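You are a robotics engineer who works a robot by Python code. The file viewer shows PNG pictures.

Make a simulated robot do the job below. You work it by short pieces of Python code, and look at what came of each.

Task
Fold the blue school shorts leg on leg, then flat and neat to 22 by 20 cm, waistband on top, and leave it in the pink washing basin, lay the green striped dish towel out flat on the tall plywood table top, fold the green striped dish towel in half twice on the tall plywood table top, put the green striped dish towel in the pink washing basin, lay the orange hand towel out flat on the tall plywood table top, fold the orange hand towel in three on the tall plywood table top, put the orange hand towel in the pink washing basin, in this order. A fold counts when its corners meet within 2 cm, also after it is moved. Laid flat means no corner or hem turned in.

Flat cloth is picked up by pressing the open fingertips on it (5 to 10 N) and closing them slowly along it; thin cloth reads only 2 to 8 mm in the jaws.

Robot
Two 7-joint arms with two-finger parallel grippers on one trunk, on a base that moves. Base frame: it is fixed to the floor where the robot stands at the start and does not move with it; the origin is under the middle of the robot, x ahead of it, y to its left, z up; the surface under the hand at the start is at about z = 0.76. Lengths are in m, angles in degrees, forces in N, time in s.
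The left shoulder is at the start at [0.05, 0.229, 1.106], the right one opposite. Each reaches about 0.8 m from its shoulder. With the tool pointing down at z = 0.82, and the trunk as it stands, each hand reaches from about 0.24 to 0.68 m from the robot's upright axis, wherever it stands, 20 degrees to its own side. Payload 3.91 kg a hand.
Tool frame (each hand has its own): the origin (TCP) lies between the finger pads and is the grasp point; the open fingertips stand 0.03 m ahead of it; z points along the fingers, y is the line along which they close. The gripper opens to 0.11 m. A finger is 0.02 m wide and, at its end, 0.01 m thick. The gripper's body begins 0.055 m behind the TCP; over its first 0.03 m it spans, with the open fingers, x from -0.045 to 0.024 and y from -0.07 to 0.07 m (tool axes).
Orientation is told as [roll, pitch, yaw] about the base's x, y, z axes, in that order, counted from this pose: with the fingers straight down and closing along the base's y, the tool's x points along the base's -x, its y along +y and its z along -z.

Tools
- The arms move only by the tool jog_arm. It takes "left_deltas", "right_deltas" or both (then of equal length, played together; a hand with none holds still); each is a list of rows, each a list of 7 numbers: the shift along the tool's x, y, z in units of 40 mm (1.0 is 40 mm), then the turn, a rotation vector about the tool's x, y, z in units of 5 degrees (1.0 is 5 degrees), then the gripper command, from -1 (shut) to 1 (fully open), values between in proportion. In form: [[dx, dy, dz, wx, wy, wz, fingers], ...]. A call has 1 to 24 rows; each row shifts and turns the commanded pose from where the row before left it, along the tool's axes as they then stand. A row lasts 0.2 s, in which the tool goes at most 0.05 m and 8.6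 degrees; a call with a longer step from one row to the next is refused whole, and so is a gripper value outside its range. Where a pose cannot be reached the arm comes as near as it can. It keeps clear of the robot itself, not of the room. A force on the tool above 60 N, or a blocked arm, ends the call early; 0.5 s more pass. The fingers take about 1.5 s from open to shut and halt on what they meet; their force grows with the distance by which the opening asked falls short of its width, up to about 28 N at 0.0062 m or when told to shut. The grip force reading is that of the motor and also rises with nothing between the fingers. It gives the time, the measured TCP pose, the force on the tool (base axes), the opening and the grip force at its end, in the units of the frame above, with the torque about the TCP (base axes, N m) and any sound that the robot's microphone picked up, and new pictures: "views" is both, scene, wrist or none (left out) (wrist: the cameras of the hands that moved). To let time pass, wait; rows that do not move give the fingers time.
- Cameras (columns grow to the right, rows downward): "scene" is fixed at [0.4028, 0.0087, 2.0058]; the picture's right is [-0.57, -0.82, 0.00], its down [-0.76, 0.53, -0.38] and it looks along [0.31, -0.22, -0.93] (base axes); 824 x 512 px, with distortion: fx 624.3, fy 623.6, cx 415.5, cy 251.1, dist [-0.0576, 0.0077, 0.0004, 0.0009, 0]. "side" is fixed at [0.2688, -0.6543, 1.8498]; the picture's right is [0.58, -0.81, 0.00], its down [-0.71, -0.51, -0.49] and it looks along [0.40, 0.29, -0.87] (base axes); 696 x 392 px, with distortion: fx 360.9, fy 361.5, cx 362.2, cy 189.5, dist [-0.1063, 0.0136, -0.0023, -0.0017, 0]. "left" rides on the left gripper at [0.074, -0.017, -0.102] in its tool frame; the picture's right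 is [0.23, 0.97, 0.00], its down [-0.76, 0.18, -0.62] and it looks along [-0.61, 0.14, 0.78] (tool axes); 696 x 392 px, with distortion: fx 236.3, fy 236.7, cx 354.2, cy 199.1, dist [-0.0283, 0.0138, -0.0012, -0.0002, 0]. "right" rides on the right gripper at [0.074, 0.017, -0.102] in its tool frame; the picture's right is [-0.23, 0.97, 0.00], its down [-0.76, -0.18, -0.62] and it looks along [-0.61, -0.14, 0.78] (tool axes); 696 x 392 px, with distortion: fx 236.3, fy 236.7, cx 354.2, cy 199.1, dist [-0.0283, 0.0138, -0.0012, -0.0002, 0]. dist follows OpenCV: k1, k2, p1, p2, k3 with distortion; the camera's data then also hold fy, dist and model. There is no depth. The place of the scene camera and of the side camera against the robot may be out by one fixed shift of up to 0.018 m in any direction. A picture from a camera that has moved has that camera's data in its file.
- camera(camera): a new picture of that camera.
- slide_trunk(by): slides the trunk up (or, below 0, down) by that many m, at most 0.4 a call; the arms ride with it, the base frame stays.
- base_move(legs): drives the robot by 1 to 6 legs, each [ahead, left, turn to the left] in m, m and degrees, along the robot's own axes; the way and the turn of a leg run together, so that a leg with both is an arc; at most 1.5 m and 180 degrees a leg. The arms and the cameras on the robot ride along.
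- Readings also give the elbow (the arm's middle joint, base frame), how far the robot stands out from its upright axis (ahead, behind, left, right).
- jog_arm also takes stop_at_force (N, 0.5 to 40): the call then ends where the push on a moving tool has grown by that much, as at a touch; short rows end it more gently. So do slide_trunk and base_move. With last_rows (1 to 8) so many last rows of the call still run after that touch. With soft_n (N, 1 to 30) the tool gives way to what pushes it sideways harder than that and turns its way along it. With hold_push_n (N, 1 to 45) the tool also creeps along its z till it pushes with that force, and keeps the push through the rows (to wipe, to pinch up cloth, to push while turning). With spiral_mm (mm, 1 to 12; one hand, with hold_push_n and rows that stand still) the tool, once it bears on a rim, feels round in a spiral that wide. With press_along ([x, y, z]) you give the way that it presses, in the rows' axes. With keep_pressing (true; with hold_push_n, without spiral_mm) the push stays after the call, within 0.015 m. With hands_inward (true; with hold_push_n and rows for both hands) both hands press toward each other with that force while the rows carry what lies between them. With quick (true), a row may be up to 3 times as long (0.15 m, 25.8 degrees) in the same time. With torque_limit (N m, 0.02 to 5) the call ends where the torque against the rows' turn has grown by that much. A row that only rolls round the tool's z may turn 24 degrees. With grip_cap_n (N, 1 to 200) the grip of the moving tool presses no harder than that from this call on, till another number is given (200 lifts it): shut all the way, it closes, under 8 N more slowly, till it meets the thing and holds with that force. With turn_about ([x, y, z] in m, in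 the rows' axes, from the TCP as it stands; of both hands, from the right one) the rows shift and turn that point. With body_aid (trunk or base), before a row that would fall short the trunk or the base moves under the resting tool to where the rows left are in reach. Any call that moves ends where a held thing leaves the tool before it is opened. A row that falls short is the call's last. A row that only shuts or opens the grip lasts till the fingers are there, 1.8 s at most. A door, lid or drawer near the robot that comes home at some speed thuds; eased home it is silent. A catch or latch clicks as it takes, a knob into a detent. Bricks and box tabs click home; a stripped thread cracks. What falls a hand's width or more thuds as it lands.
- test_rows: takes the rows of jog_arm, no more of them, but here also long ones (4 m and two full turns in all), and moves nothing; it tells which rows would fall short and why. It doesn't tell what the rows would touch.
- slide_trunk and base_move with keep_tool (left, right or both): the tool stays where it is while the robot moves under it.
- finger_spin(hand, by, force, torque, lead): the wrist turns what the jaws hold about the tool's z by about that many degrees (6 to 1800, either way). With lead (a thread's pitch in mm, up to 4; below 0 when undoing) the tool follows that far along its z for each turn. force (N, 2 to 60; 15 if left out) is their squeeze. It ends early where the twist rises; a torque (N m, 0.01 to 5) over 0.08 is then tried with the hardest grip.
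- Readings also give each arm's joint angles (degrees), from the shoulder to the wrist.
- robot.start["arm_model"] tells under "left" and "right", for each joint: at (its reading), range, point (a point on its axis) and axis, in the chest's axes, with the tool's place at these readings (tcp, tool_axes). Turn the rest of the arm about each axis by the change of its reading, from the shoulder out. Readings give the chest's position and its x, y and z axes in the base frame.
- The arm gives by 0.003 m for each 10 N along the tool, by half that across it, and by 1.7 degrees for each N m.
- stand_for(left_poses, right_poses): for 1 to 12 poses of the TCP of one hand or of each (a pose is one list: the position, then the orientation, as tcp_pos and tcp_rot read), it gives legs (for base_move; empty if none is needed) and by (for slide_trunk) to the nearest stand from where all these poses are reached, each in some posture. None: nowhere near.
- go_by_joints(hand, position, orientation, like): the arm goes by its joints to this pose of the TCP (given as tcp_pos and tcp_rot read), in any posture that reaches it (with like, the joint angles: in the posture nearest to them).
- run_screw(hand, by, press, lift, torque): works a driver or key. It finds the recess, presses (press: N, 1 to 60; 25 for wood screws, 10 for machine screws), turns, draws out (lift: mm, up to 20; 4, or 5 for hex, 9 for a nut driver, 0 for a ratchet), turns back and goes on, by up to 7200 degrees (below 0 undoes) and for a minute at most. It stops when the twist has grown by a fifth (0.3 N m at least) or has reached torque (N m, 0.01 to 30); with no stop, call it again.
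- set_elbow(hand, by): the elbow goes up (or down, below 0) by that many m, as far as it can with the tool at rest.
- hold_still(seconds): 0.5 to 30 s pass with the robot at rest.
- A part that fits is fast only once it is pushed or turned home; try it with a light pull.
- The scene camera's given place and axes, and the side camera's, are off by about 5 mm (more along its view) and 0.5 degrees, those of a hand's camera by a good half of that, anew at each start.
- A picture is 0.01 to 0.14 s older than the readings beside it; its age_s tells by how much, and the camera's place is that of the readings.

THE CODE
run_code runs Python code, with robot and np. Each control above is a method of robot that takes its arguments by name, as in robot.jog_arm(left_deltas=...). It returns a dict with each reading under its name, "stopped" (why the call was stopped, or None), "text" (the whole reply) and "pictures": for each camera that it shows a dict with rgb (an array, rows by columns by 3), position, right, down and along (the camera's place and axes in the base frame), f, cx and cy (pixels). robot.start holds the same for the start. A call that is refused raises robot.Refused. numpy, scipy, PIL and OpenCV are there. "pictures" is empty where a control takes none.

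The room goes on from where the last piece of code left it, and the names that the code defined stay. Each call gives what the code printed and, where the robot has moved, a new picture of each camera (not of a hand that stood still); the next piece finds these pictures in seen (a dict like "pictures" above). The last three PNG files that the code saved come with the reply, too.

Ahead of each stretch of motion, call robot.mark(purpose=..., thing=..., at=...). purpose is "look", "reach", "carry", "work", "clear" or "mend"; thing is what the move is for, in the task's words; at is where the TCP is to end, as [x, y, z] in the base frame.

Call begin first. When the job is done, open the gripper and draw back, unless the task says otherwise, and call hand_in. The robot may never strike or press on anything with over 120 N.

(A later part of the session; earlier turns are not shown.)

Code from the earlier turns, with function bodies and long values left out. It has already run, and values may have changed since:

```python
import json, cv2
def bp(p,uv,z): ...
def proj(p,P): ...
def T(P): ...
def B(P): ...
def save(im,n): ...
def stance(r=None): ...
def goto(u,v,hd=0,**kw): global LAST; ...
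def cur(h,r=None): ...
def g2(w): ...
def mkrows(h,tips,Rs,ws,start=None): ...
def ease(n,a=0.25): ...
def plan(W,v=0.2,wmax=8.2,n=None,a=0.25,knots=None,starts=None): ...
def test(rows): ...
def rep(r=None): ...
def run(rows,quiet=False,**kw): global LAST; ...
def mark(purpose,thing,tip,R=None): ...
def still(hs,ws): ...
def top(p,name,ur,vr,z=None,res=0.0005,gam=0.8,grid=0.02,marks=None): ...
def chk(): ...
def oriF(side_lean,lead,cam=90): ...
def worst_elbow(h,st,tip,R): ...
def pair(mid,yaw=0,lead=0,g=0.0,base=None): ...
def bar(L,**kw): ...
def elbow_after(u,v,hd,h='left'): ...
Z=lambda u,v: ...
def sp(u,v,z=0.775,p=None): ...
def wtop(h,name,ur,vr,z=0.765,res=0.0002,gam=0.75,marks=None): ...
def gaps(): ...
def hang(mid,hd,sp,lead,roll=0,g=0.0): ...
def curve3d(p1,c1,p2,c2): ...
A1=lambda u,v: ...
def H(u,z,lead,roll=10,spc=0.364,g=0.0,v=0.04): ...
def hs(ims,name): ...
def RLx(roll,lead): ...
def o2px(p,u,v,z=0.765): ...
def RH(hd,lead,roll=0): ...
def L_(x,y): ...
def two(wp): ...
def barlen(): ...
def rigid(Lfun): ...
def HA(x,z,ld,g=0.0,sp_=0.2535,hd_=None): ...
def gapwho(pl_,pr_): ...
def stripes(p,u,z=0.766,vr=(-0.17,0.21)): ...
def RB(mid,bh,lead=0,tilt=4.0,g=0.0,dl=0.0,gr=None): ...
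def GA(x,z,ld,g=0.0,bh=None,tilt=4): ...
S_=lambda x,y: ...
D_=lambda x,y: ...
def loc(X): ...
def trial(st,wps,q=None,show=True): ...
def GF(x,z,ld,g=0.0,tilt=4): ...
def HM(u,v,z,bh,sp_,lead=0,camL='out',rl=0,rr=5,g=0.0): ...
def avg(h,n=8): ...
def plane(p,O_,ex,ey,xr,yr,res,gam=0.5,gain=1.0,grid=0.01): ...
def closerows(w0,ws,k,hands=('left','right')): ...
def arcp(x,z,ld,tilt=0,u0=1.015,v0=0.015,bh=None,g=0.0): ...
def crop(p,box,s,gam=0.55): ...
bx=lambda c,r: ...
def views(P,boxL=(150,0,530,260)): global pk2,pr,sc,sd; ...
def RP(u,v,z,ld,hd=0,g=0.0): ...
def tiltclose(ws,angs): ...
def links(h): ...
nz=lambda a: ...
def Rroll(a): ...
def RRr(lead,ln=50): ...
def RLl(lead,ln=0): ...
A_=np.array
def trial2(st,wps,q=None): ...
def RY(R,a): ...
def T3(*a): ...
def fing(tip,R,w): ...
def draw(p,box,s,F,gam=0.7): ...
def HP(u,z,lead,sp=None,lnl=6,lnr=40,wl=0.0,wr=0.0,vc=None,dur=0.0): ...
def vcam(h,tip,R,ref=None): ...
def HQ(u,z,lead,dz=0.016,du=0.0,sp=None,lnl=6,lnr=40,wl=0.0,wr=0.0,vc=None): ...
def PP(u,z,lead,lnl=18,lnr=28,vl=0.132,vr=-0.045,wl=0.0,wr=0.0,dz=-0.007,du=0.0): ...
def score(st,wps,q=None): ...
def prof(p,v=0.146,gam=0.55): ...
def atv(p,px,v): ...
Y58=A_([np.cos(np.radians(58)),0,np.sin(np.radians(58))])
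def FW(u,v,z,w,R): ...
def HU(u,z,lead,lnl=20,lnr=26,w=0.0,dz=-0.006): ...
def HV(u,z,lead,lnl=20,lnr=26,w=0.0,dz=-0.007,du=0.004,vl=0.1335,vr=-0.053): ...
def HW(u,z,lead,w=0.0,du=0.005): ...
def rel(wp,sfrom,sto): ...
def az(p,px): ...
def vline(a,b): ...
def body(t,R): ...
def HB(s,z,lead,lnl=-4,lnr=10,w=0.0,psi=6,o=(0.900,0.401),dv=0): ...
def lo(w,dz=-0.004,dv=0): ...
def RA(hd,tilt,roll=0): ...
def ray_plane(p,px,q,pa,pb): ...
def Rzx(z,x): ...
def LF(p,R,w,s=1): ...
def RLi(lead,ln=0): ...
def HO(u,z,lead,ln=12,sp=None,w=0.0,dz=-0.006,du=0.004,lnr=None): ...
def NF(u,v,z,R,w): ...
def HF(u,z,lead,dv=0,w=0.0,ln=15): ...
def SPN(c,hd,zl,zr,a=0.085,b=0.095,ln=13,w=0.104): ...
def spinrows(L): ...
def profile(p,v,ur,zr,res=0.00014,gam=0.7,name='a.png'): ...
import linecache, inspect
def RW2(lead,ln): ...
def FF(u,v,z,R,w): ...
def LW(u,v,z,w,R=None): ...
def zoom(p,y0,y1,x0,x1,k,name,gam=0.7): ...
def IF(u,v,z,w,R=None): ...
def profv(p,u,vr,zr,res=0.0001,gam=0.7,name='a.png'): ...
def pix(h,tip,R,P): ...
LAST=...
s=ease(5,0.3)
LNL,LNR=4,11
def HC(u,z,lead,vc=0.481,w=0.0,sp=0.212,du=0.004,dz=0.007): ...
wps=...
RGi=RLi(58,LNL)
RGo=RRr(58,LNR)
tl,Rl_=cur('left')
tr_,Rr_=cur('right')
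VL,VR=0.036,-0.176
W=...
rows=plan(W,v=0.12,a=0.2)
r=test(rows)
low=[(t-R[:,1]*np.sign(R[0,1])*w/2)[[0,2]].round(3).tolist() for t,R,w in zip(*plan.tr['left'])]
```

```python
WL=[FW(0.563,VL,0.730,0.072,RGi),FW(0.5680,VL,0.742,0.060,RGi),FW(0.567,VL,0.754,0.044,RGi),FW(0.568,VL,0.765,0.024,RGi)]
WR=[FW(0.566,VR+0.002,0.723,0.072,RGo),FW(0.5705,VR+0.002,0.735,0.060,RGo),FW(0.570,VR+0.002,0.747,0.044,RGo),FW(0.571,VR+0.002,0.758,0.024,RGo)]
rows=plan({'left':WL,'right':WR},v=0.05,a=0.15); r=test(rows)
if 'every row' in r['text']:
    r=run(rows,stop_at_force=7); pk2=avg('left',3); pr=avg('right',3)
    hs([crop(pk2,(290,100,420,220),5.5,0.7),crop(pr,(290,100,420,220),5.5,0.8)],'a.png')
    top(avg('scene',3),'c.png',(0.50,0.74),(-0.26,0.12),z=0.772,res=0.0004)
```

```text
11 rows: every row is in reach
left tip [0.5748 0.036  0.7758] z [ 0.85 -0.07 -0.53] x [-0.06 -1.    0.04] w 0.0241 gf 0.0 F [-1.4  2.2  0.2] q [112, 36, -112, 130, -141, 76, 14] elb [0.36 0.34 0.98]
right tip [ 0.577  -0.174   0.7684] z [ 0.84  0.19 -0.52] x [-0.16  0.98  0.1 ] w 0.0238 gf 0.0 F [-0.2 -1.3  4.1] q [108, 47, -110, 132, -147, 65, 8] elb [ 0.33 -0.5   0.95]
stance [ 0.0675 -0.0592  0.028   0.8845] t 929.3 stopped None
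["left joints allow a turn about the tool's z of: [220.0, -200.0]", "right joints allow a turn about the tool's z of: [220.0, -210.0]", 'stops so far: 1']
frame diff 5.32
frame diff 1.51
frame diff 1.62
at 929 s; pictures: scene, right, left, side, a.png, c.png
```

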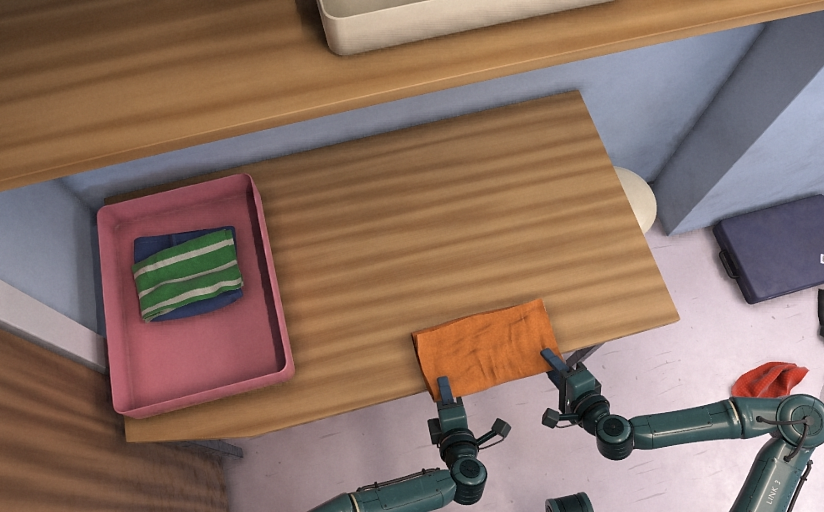

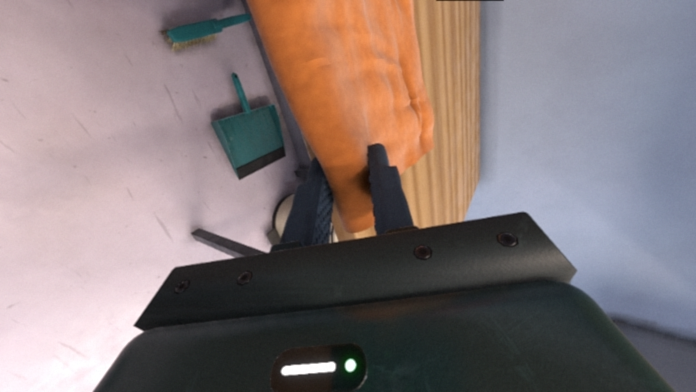

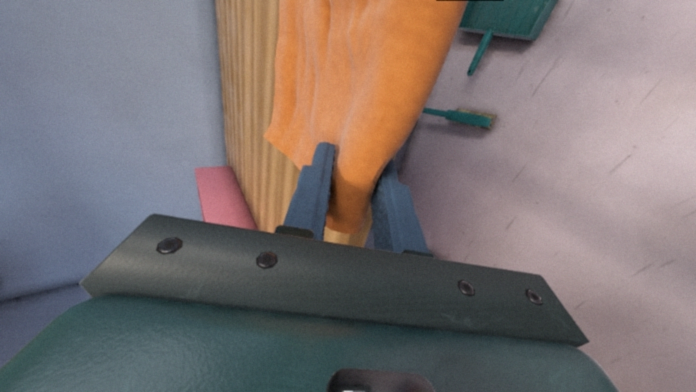

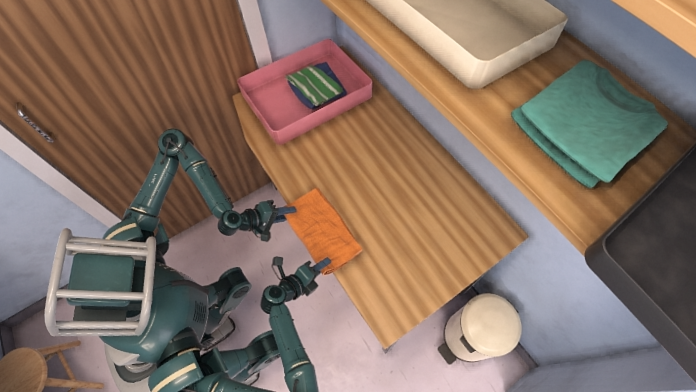

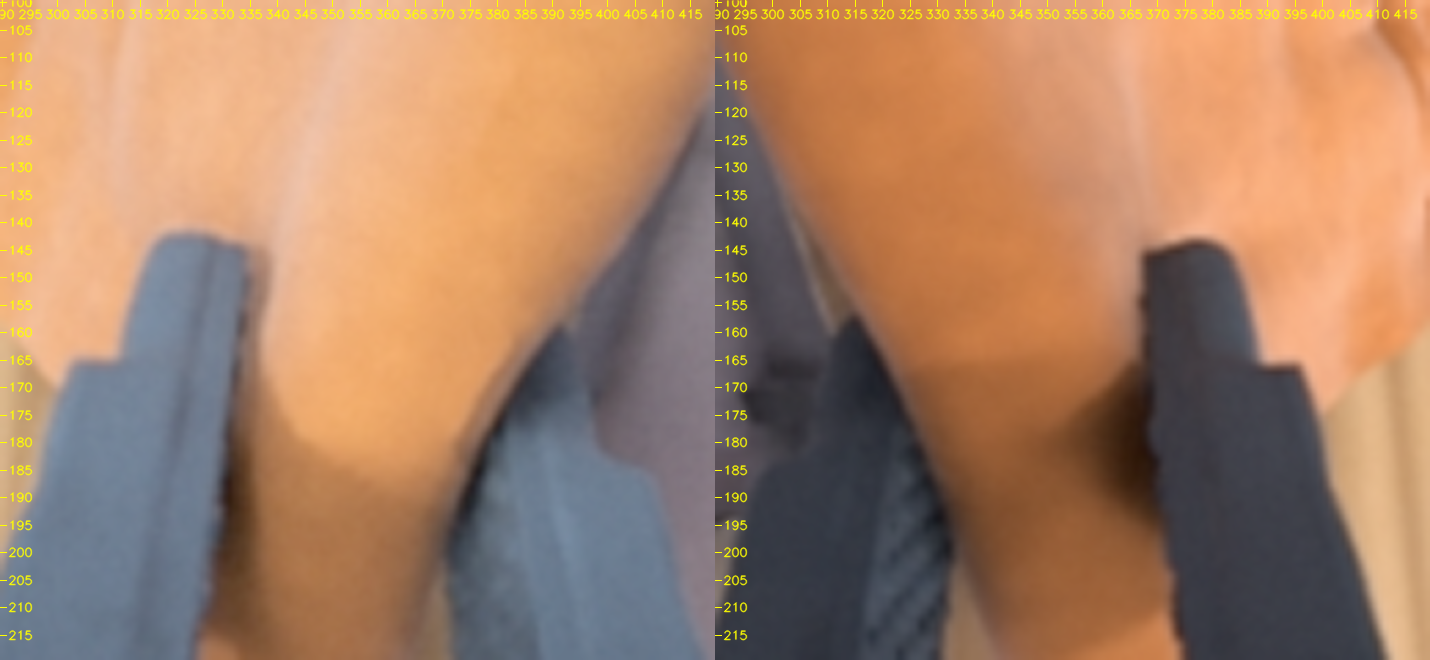

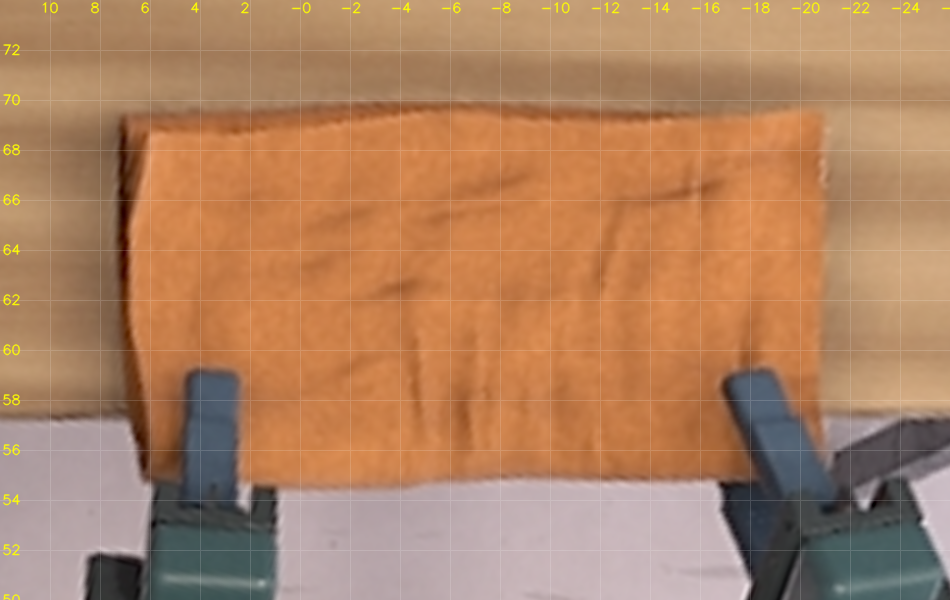

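```python
rows=plan({'left':[(A_([0.5725,VL,0.7725]),RGi,0.015),(A_([0.572,VL,0.771]),RGi,0.0)],'right':[(A_([0.575,VR+0.002,0.765]),RGo,0.015),(A_([0.5745,VR+0.002,0.764]),RGo,0.0)]},n=2,a=0)
for h in rows: rows[h][0][6]=g2(0.015); rows[h][1][6]=-1
run(rows,quiet=True); run(still(['left','right'],[0.0,0.0]))
pk2=avg('left',3); pr=avg('right',3)
hs([crop(pk2,(290,100,420,220),5.5,0.7),crop(pr,(290,100,420,220),5.5,0.8)],'a.png')
top(avg('scene',3),'c.png',(0.50,0.74),(-0.26,0.12),z=0.772,res=0.0004)
```

```text
left tip [0.5719 0.0362 0.7708] z [ 0.85 -0.07 -0.53] x [-0.06 -1.    0.04] w 0.0095 gf 27.3 F [-1.1  2.2  1.7] q [112, 36, -112, 130, -142, 76, 15] elb [0.36 0.34 0.97]
right tip [ 0.5749 -0.174   0.764 ] z [ 0.83  0.19 -0.52] x [-0.16  0.98  0.1 ] w 0.0082 gf 18.5 F [-0.2 -1.2  5.3] q [108, 47, -111, 132, -147, 66, 8] elb [ 0.33 -0.5   0.95]
stance [ 0.0675 -0.0592  0.0226  0.8845] t 931.0 stopped None
["left joints allow a turn about the tool's z of: [220.0, -200.0]", "right joints allow a turn about the tool's z of: [220.0, -210.0]", 'stops so far: 1']
frame diff 6.19
frame diff 1.74
frame diff 1.63
at 931 s; pictures: scene, right, left, side, a.png, c.png
```

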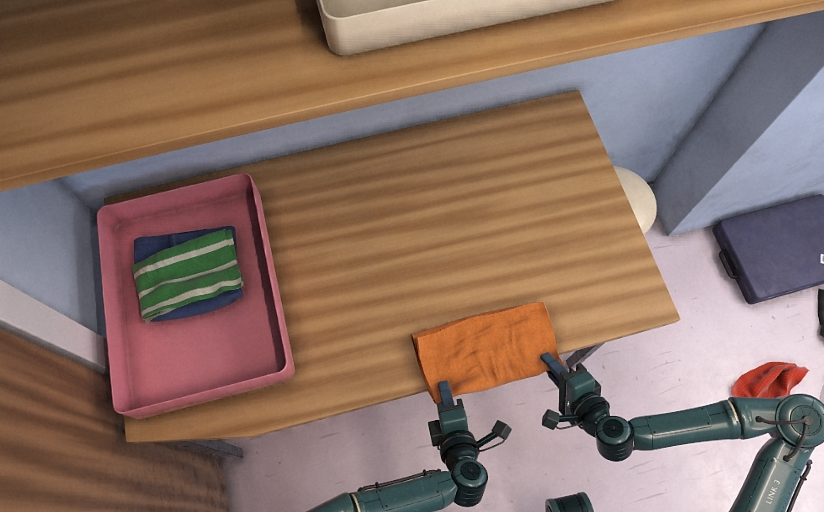

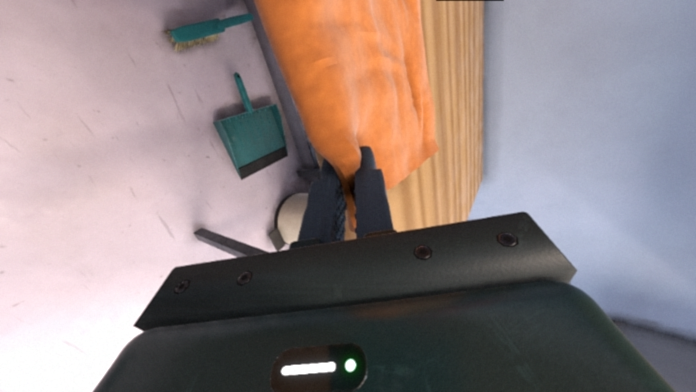

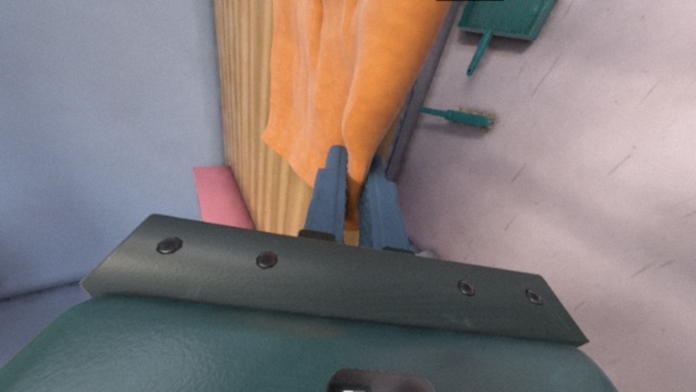

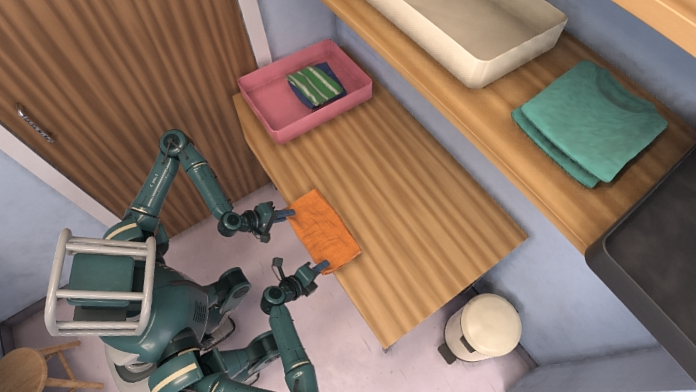

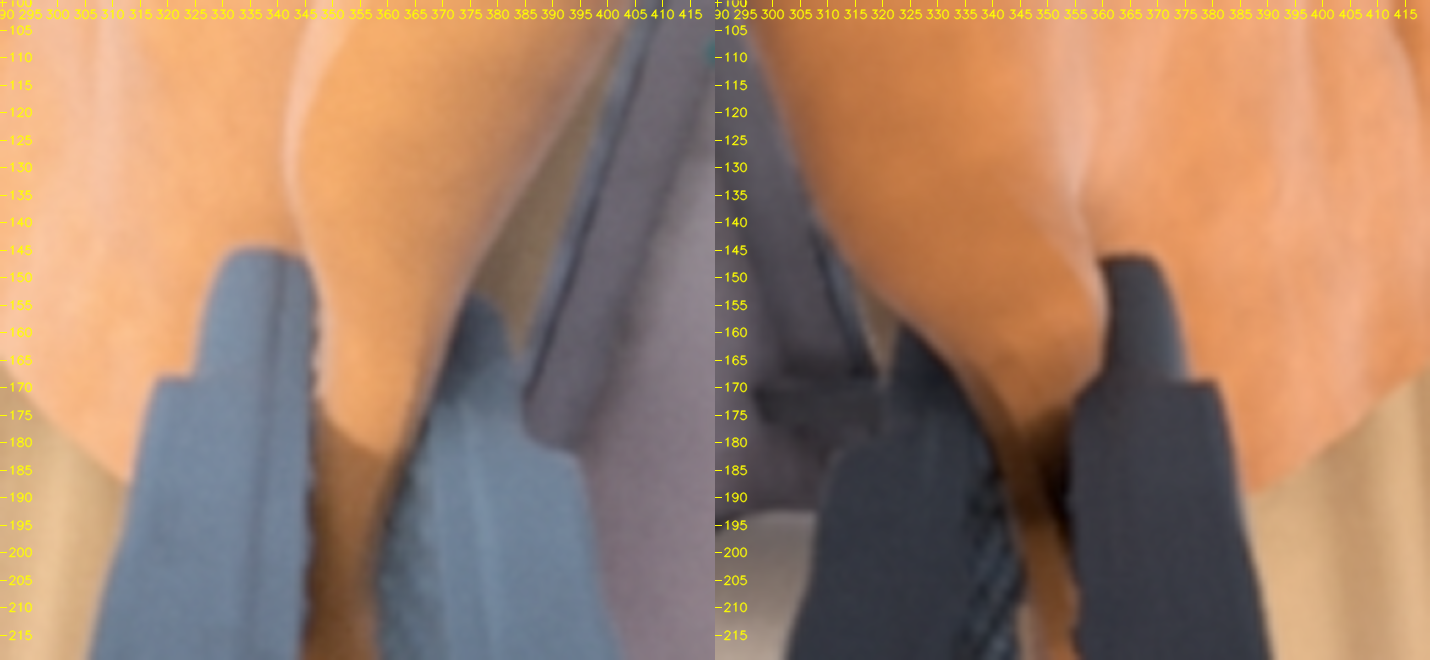

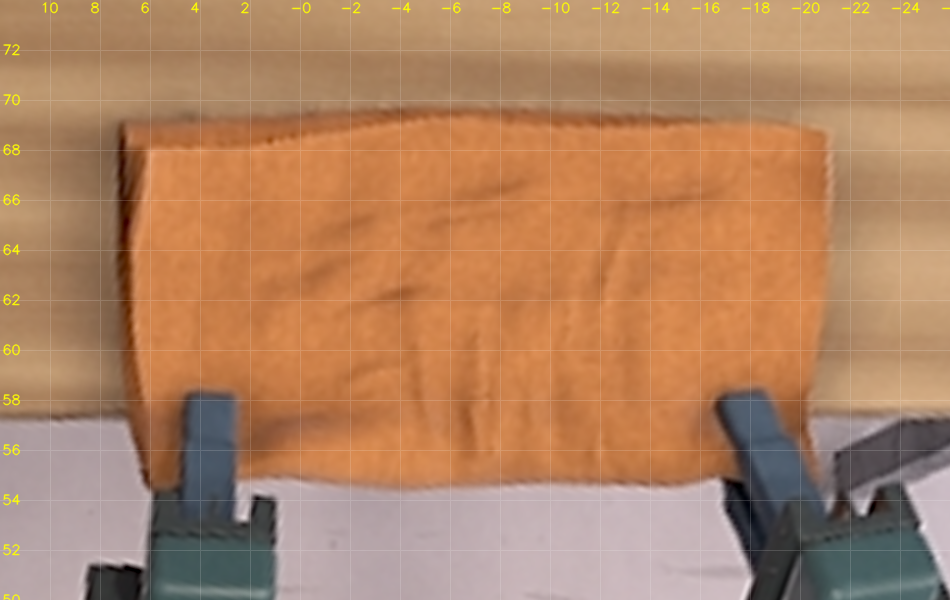

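```python
def HC(u,z,lead,vc=0.481,w=0.0,sp=0.210,du=0.003,dz=0.007):
    return (A_([u-du,vc+sp/2,z+dz]),RLi(lead,LNL),w),(A_([u,vc-sp/2,z]),RRr(lead,LNR),w)
STB=[0.25,0.105,24,1.03]
wps=[HC(0.77,1.05,32,0.475),HC(0.81,0.905,35),HC(0.79,0.865,35),HC(0.75,0.825,25),HC(0.725,0.80,12),HC(0.713,0.785,2),HC(0.70,0.80,-2),HC(0.70,0.90,5)]
trial2(STB,wps,q=(A_([100,25,-98,78,-79,70,-38.]),A_([100,25,-98,78,-79,70,-38.]))); print([np.round(worst_elbow('left',STB,w[0][0],w[0][1]),2).tolist() for w in wps])
st=stance()[0]; wc=rel(wps[0],STB,st); print(wc[0][0],wc[1][0])
rows=plan(two([HC(0.582,0.795,53,-0.069),HC(0.603,0.845,44,-0.069),HC(0.635,0.895,36,-0.06),wc]),v=0.11,a=0.2); barlen(); gaps(); chk(); r=test(rows)
```

```text
[0.77 0.48 1.05] err 0.0 0.0 [112  33 -90  55 -77  79 -91] [ 122    2 -100   67  -88   83   -5] gap 0.036 [array([0.37, 0.57, 1.13]), array([0.63, 0.03, 1.19])]
[0.81 0.48 0.91] err 0.0 0.0 [ 98  34 -92  59 -82  60 -91] [ 110    3 -109   73 -102   69    5] gap 0.036 [array([0.38, 0.59, 1.06]), array([0.66, 0.04, 1.13])]
[0.79 0.48 0.87] err 0.0 0.0 [ 95  39 -94  67 -84  55 -88] [ 107    2 -112   77 -106   68   12] gap 0.036 [array([0.36, 0.6 , 1.05]), array([0.66, 0.04, 1.11])]
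[0.75 0.48 0.83] err 0.0 0.0 [ 94  40 -97  69 -83  62 -87] [ 103    3 -110   79 -100   67   12] gap 0.036 [array([0.35, 0.61, 1.04]), array([0.67, 0.04, 1.09])]
[0.72 0.48 0.8 ] err 0.0 0.0 [ 94  35 -99  62 -80  73 -89] [  98    4 -105   75  -91   68    5] gap 0.036 [array([0.38, 0.59, 1.04]), array([0.67, 0.04, 1.07])]
[0.71 0.48 0.79] err 0.0 0.0 [  93   29 -101   51  -78   82  -93] [  94    4 -102   69  -84   70   -2] gap 0.036 [array([0.4 , 0.57, 1.04]), array([0.67, 0.04, 1.05])]
[0.7  0.48 0.8 ] err 0.0 0.0 [  94   28 -101   51  -77   88  -93] [ 94   5 -99  69 -80  72  -3] gap 0.036 [array([0.41, 0.57, 1.05]), array([0.67, 0.04, 1.05])]
[0.7  0.48 0.9 ] err 0.0 0.0 [104  33 -98  58 -76  91 -90] [105   5 -96  72 -79  79   1] gap 0.036 [array([0.38, 0.58, 1.09]), array([0.67, 0.03, 1.11])]
[[0.56, 0.58], [0.55, 0.59], [0.53, 0.6], [0.52, 0.61], [0.54, 0.59], [0.57, 0.57], [0.57, 0.57], [0.55, 0.58]]
[0.7329 0.1647 0.9115] [ 0.6503 -0.0284  0.9045]
bar 0.2075 0.2102
gap min 0.033 ik err 0.0 end q [112.  33. -88.  55. -78.  79. -91.] [122.   2. -99.  67. -89.  83.  -5.]
left body over table 0.001 to basin 0.113 top 1.155
right body over table -0.009 to basin 0.293 top 1.145
19 rows: every row is in reach
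at 931 s; pictures: scene, side
```

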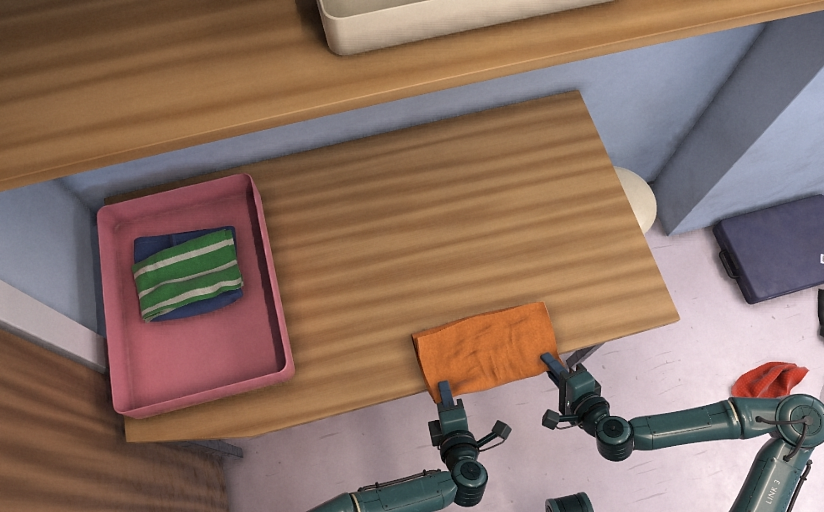

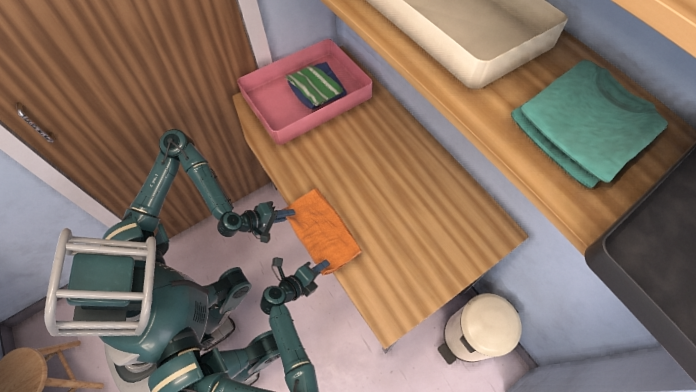

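```python
mark('carry','orange hand towel',HC(0.713,0.785,2)[1][0],RRr(2,LNR))
run(rows,quiet=True); print(LAST['stopped'],LAST['left_width'],LAST['right_width'])
if not LAST['stopped']:
    LAST=robot.slide_trunk(by=STB[3]-stance()[0][3]); rep()
    pk2=avg('left',3); pr=avg('right',3); sd=avg('side',3); sc=avg('scene',3)
    hs([crop(sd,(240,100,400,250),4,0.8),crop(sc,(340,230,540,400),3.5,0.8)],'a.png')
```

```text
None 0.0078 0.0078
left tip [0.7327 0.1644 1.0579] z [ 0.46 -0.28 -0.84] x [-0.43 -0.9   0.06] w 0.0078 gf 22.4 F [-1.   1.3 -0.4] q [114, 33, -93, 55, -75, 78, -91] elb [0.37 0.32 1.14]
right tip [ 0.6507 -0.0282  1.0506] z [ 0.55 -0.04 -0.84] x [0.31 0.94 0.16] w 0.0078 gf 16.1 F [-0.9  0.1  1.6] q [124, 2, -102, 66, -86, 81, -6] elb [ 0.38 -0.28  1.2 ]
stance [ 0.0678 -0.0591  0.0226  1.03  ] t 938.0 stopped None
['stops so far: 1']
frame diff 9.39
frame diff 2.82
frame diff 0.81
frame diff 1.62
at 938 s; pictures: scene, right, left, side, a.png
```

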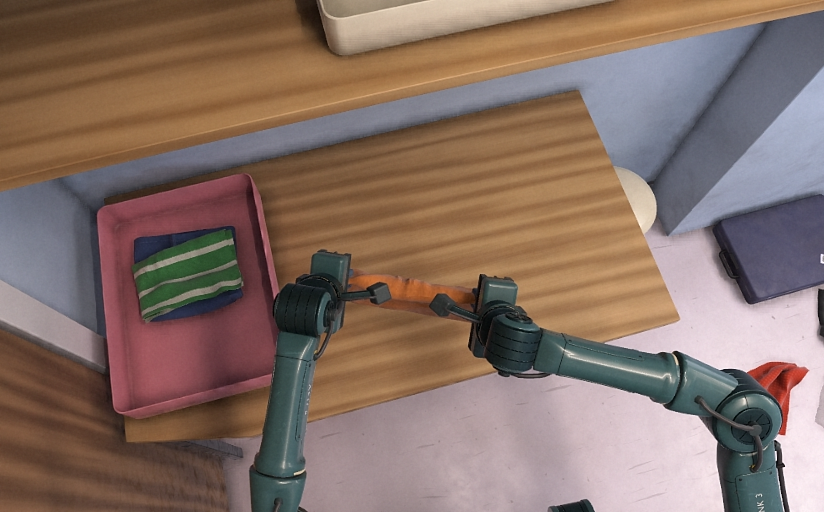

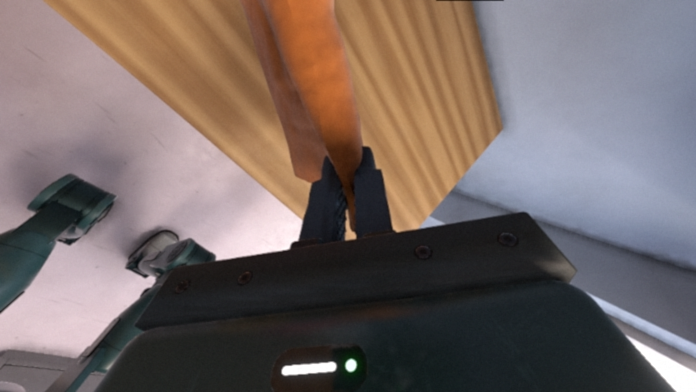

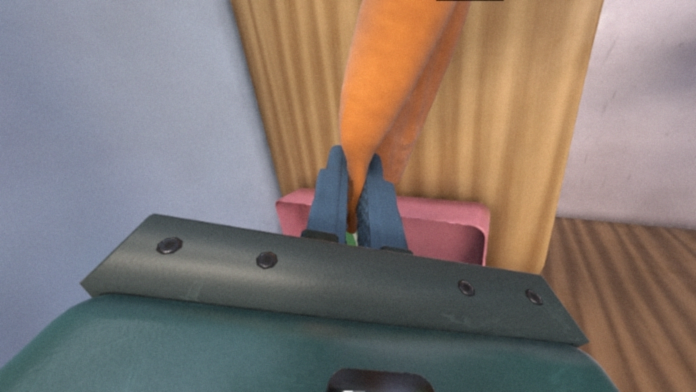

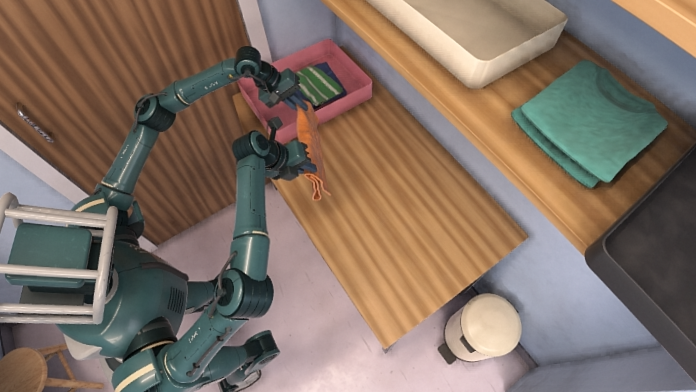

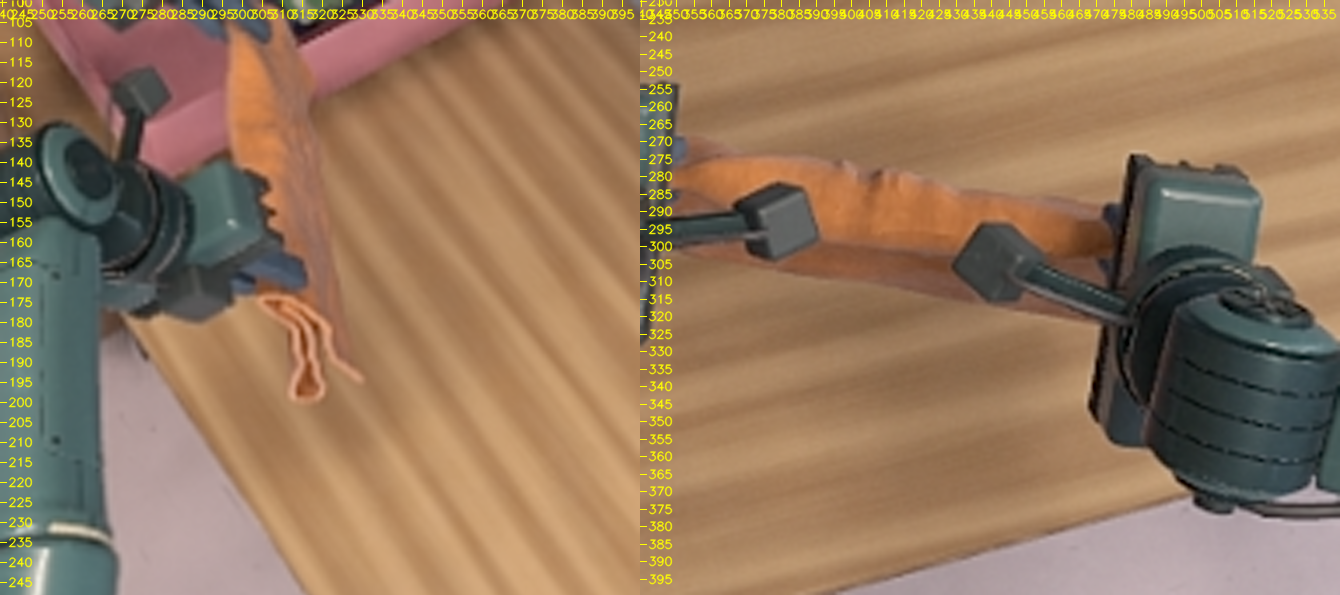

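```python
goto(STB[0],STB[1],STB[2]); rep()
pk2=avg('left',3); pr=avg('right',3); sd=avg('side',4); sc=avg('scene',4)
hs([crop(sd,(220,20,380,170),4,0.8),crop(sc,(40,180,320,430),2.4,0.8)],'a.png')
```

```text
base [0.214 0.123] 24.0 -> [ 0.2514  0.1037 24.391   1.03  ] None
left tip [0.7652 0.5814 1.059 ] z [ 0.53 -0.06 -0.85] x [-0.03 -1.    0.06] w 0.0078 gf 22.7 F [-1.4  1.  -0.6] q [114, 32, -93, 54, -75, 78, -91] elb [0.37 0.57 1.14]
right tip [0.7701 0.3721 1.0511] z [ 0.51  0.19 -0.84] x [-0.11  0.98  0.16] w 0.0078 gf 16.8 F [-0.4 -0.6  1.5] q [124, 2, -102, 66, -85, 81, -6] elb [0.62 0.03 1.2 ]
stance [ 0.2514  0.1037 24.391   1.03  ] t 940.4 stopped None
['stops so far: 1']
frame diff 6.95
frame diff 2.22
frame diff 0.81
frame diff 1.62
at 941 s; pictures: scene, right, left, side, a.png
```

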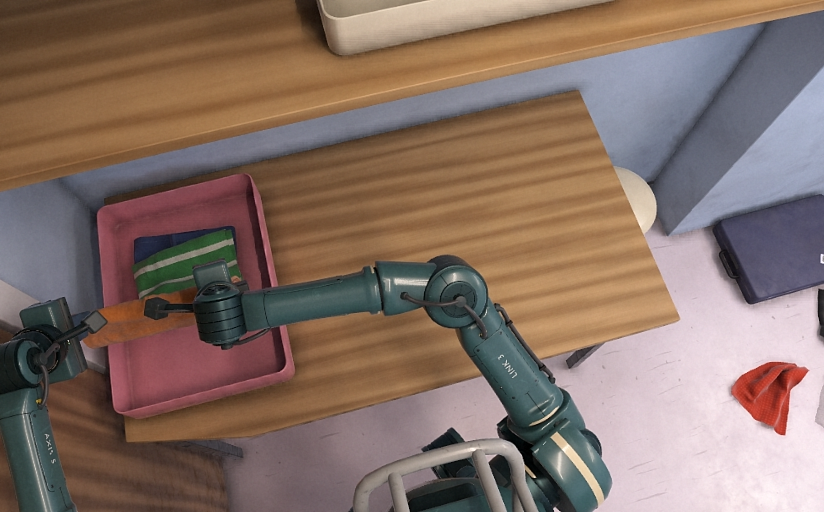

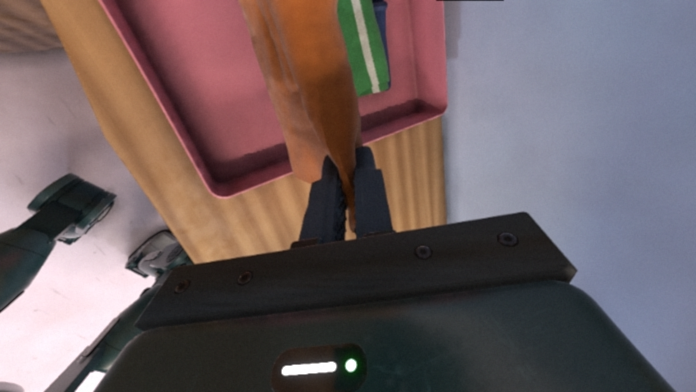

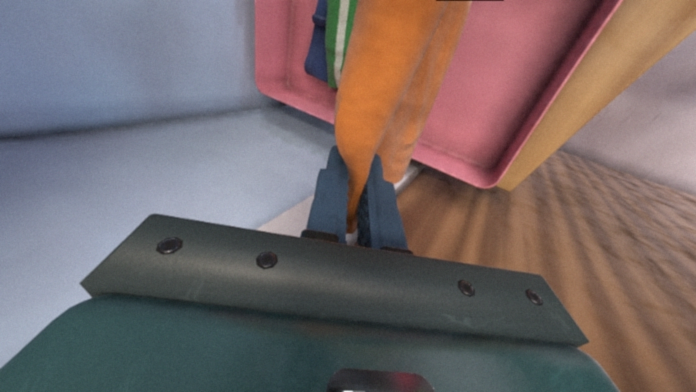

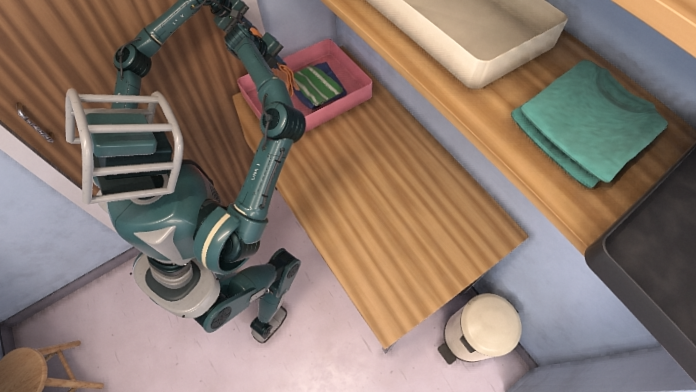

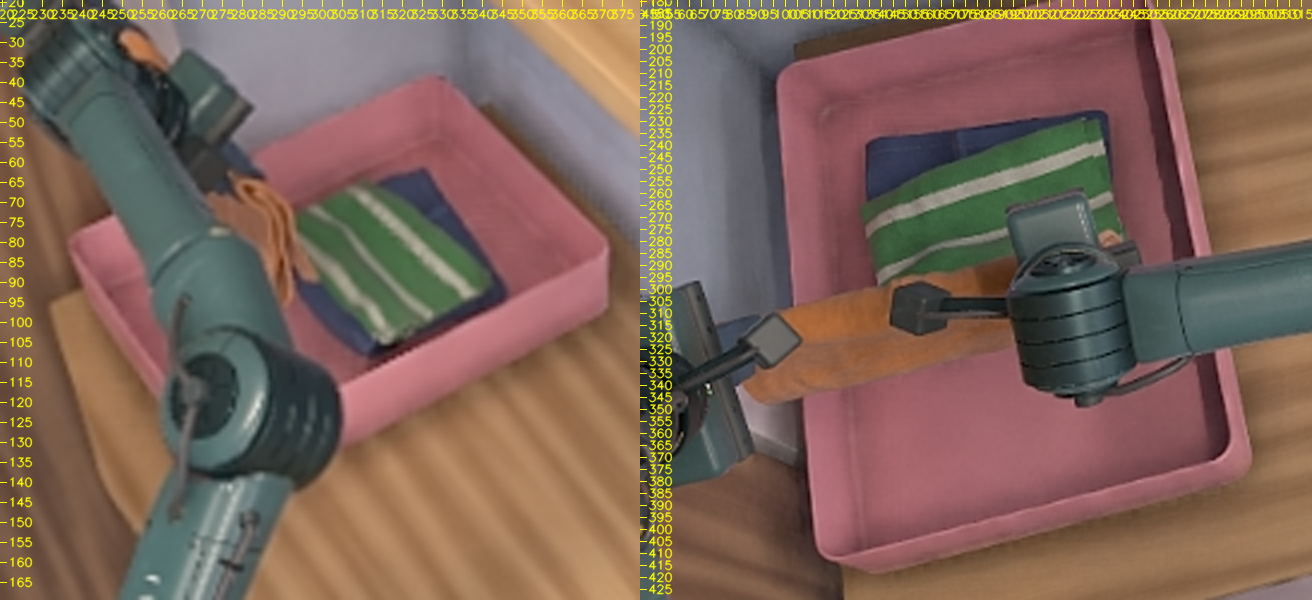

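```python
top(pr,'a.png',(0.62,0.92),(0.28,0.55),z=0.844,res=0.0005); top(pk2,'b.png',(0.62,0.92),(0.43,0.70),z=0.851,res=0.0005)
for z in(0.93,0.92): 
    print(z,'R',T(bp(pr,(303,178),z)),T(bp(sd,(291,95),z)),'L',T(bp(pk2,(399,182),z+0.006)),T(bp(sc,(88,347),z)))
print('outer corner R',[T(bp(sd,(298,89),z)).round(3) for z in(0.93,0.94)])
```

```text
0.93 R [0.7621 0.3334 0.93  ] [0.7784 0.3591 0.93  ] L [0.7592 0.6423 0.936 ] [0.773  0.6439 0.93  ]
0.92 R [0.7642 0.3301 0.92  ] [0.7817 0.3687 0.92  ] L [0.7612 0.6474 0.926 ] [0.7767 0.6486 0.92  ]
outer corner R [array([0.813, 0.37 , 0.93 ]), array([0.809, 0.361, 0.94 ])]
at 941 s; pictures: a.png, b.png
```

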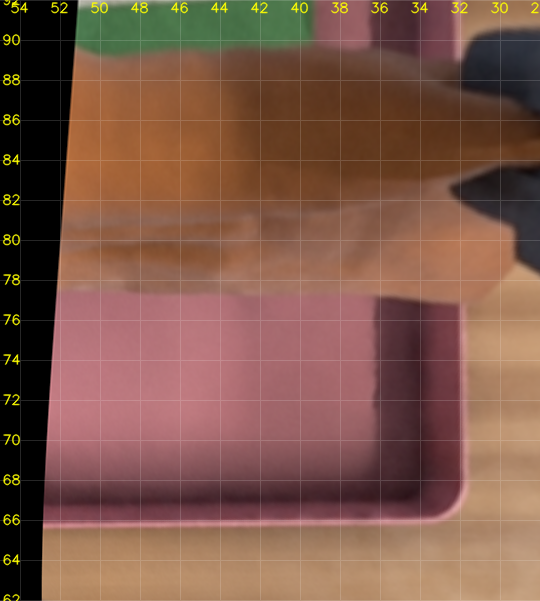

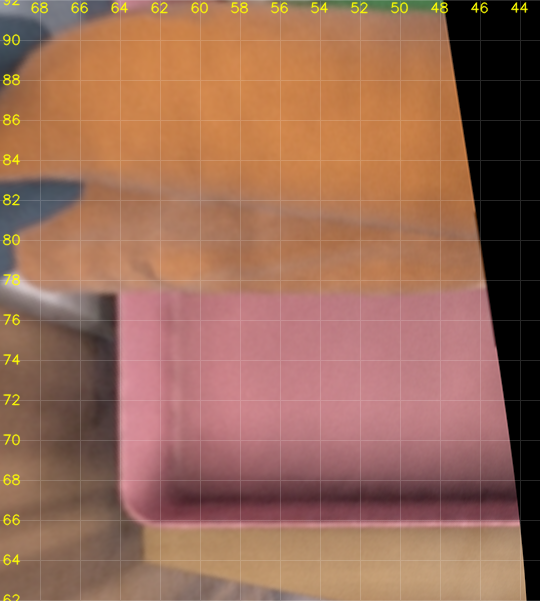

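```python
def ov(p,box,k,pts,gam=0.8):
    x0,y0,x1,y1=box; im=cv2.resize(np.asarray(p['rgb'],np.float32)[y0:y1,x0:x1],None,fx=k,fy=k,interpolation=cv2.INTER_CUBIC); im=(255*np.clip(im/255,0,1)**gam).astype(np.uint8)
    for P,c in pts:
        uv=np.asarray(proj(p,B(A_(P)))).ravel(); cv2.circle(im,(int((uv[0]+0.5-x0)*k),int((uv[1]+0.5-y0)*k)),3,c,-1)
    return im
pts=[((0.775,v,z),c) for v,c in((0.343,(255,255,0)),(0.617,(0,255,255))) for z in(1.05,1.02,0.99,0.96,0.93)]
a=np.hstack([ov(pr,(230,60,400,230),3.5,pts),ov(pk2,(320,60,490,230),3.5,pts)]); b=np.hstack([ov(sd,(235,25,320,110),7,pts),ov(sc,(45,275,130,360),7,pts)])
save(np.vstack([a,b]),'a.png')
```

```text
at 941 s; pictures: a.png
```

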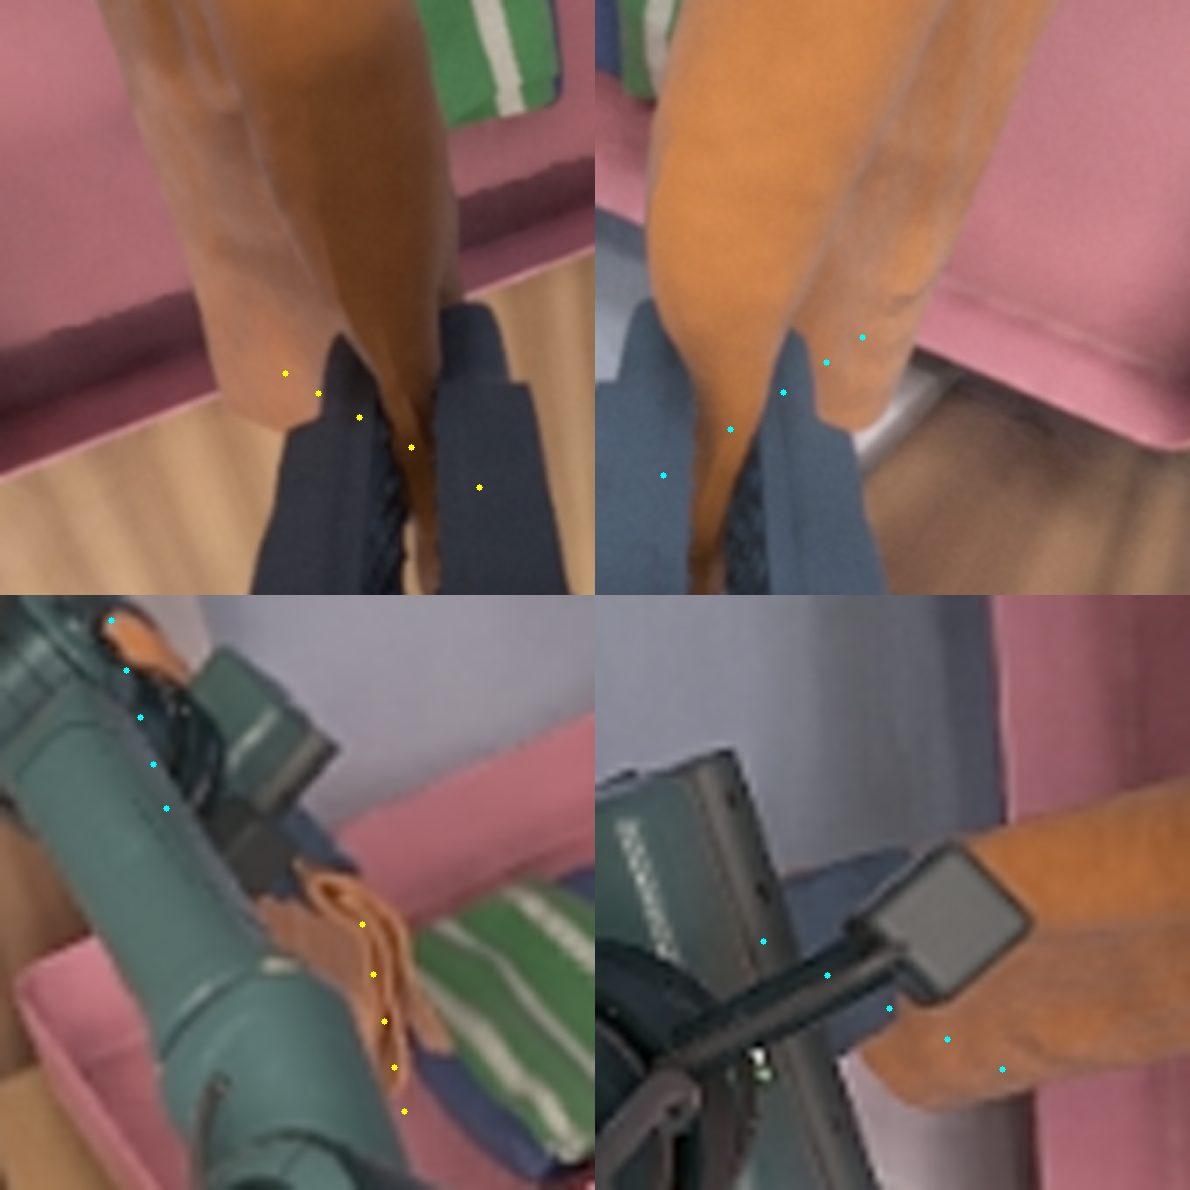

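```python
VCB=0.474
wps=[HC(0.79,0.97,33,VCB),HC(0.802,0.905,34,VCB),HC(0.801,0.876,35,VCB),HC(0.768,0.856,35,VCB)]
rows=plan(two(wps),v=0.10,a=0.2,knots=[0,0.3,0.56,0.72,1]); barlen(); gaps(); r=test(rows)
print([body(*w[0][:2])[:,1].max().round(3) for w in wps],[body(*w[1][:2])[:,2].min().round(3) for w in wps])
if 'every row' in r['text']:
    run(rows)
    pk2=avg('left',3); pr=avg('right',3); sd=avg('side',4); sc=avg('scene',4)
    hs([crop(sd,(230,40,350,150),5,0.8),crop(sc,(60,240,310,430),2.9,0.8)],'a.png')
```

```text
bar 0.2096 0.2101
gap min 0.034 ik err 0.0 end q [ 96.  43. -98.  75. -84.  52. -84.] [ 110.    2. -115.   83. -105.   67.   18.]
15 rows: every row is in reach
[np.float64(0.632), np.float64(0.632), np.float64(0.632), np.float64(0.632)] [np.float64(0.995), np.float64(0.928), np.float64(0.897), np.float64(0.877)]
left tip [0.7653 0.5795 0.863 ] z [ 0.57 -0.07 -0.82] x [-0.04 -1.    0.06] w 0.0078 gf 22.5 F [-1.7  0.8  0. ] q [97, 43, -98, 74, -84, 53, -85] elb [0.34 0.61 1.05]
right tip [0.7678 0.3692 0.8561] z [ 0.56  0.19 -0.8 ] x [-0.11  0.98  0.16] w 0.0078 gf 16.6 F [-0.5 -0.2  1.8] q [110, 2, -115, 83, -105, 67, 18] elb [0.66 0.04 1.13]
stance [ 0.2516  0.1038 24.4081  1.028 ] t 944.6 stopped None
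["left joints allow a turn about the tool's z of: [80.0, -260.0]", "right joints allow a turn about the tool's z of: [160.0, -190.0]", 'stops so far: 1']
frame diff 2.08
frame diff 7.65
frame diff 0.81
frame diff 1.63
at 945 s; pictures: scene, right, left, side, a.png
```

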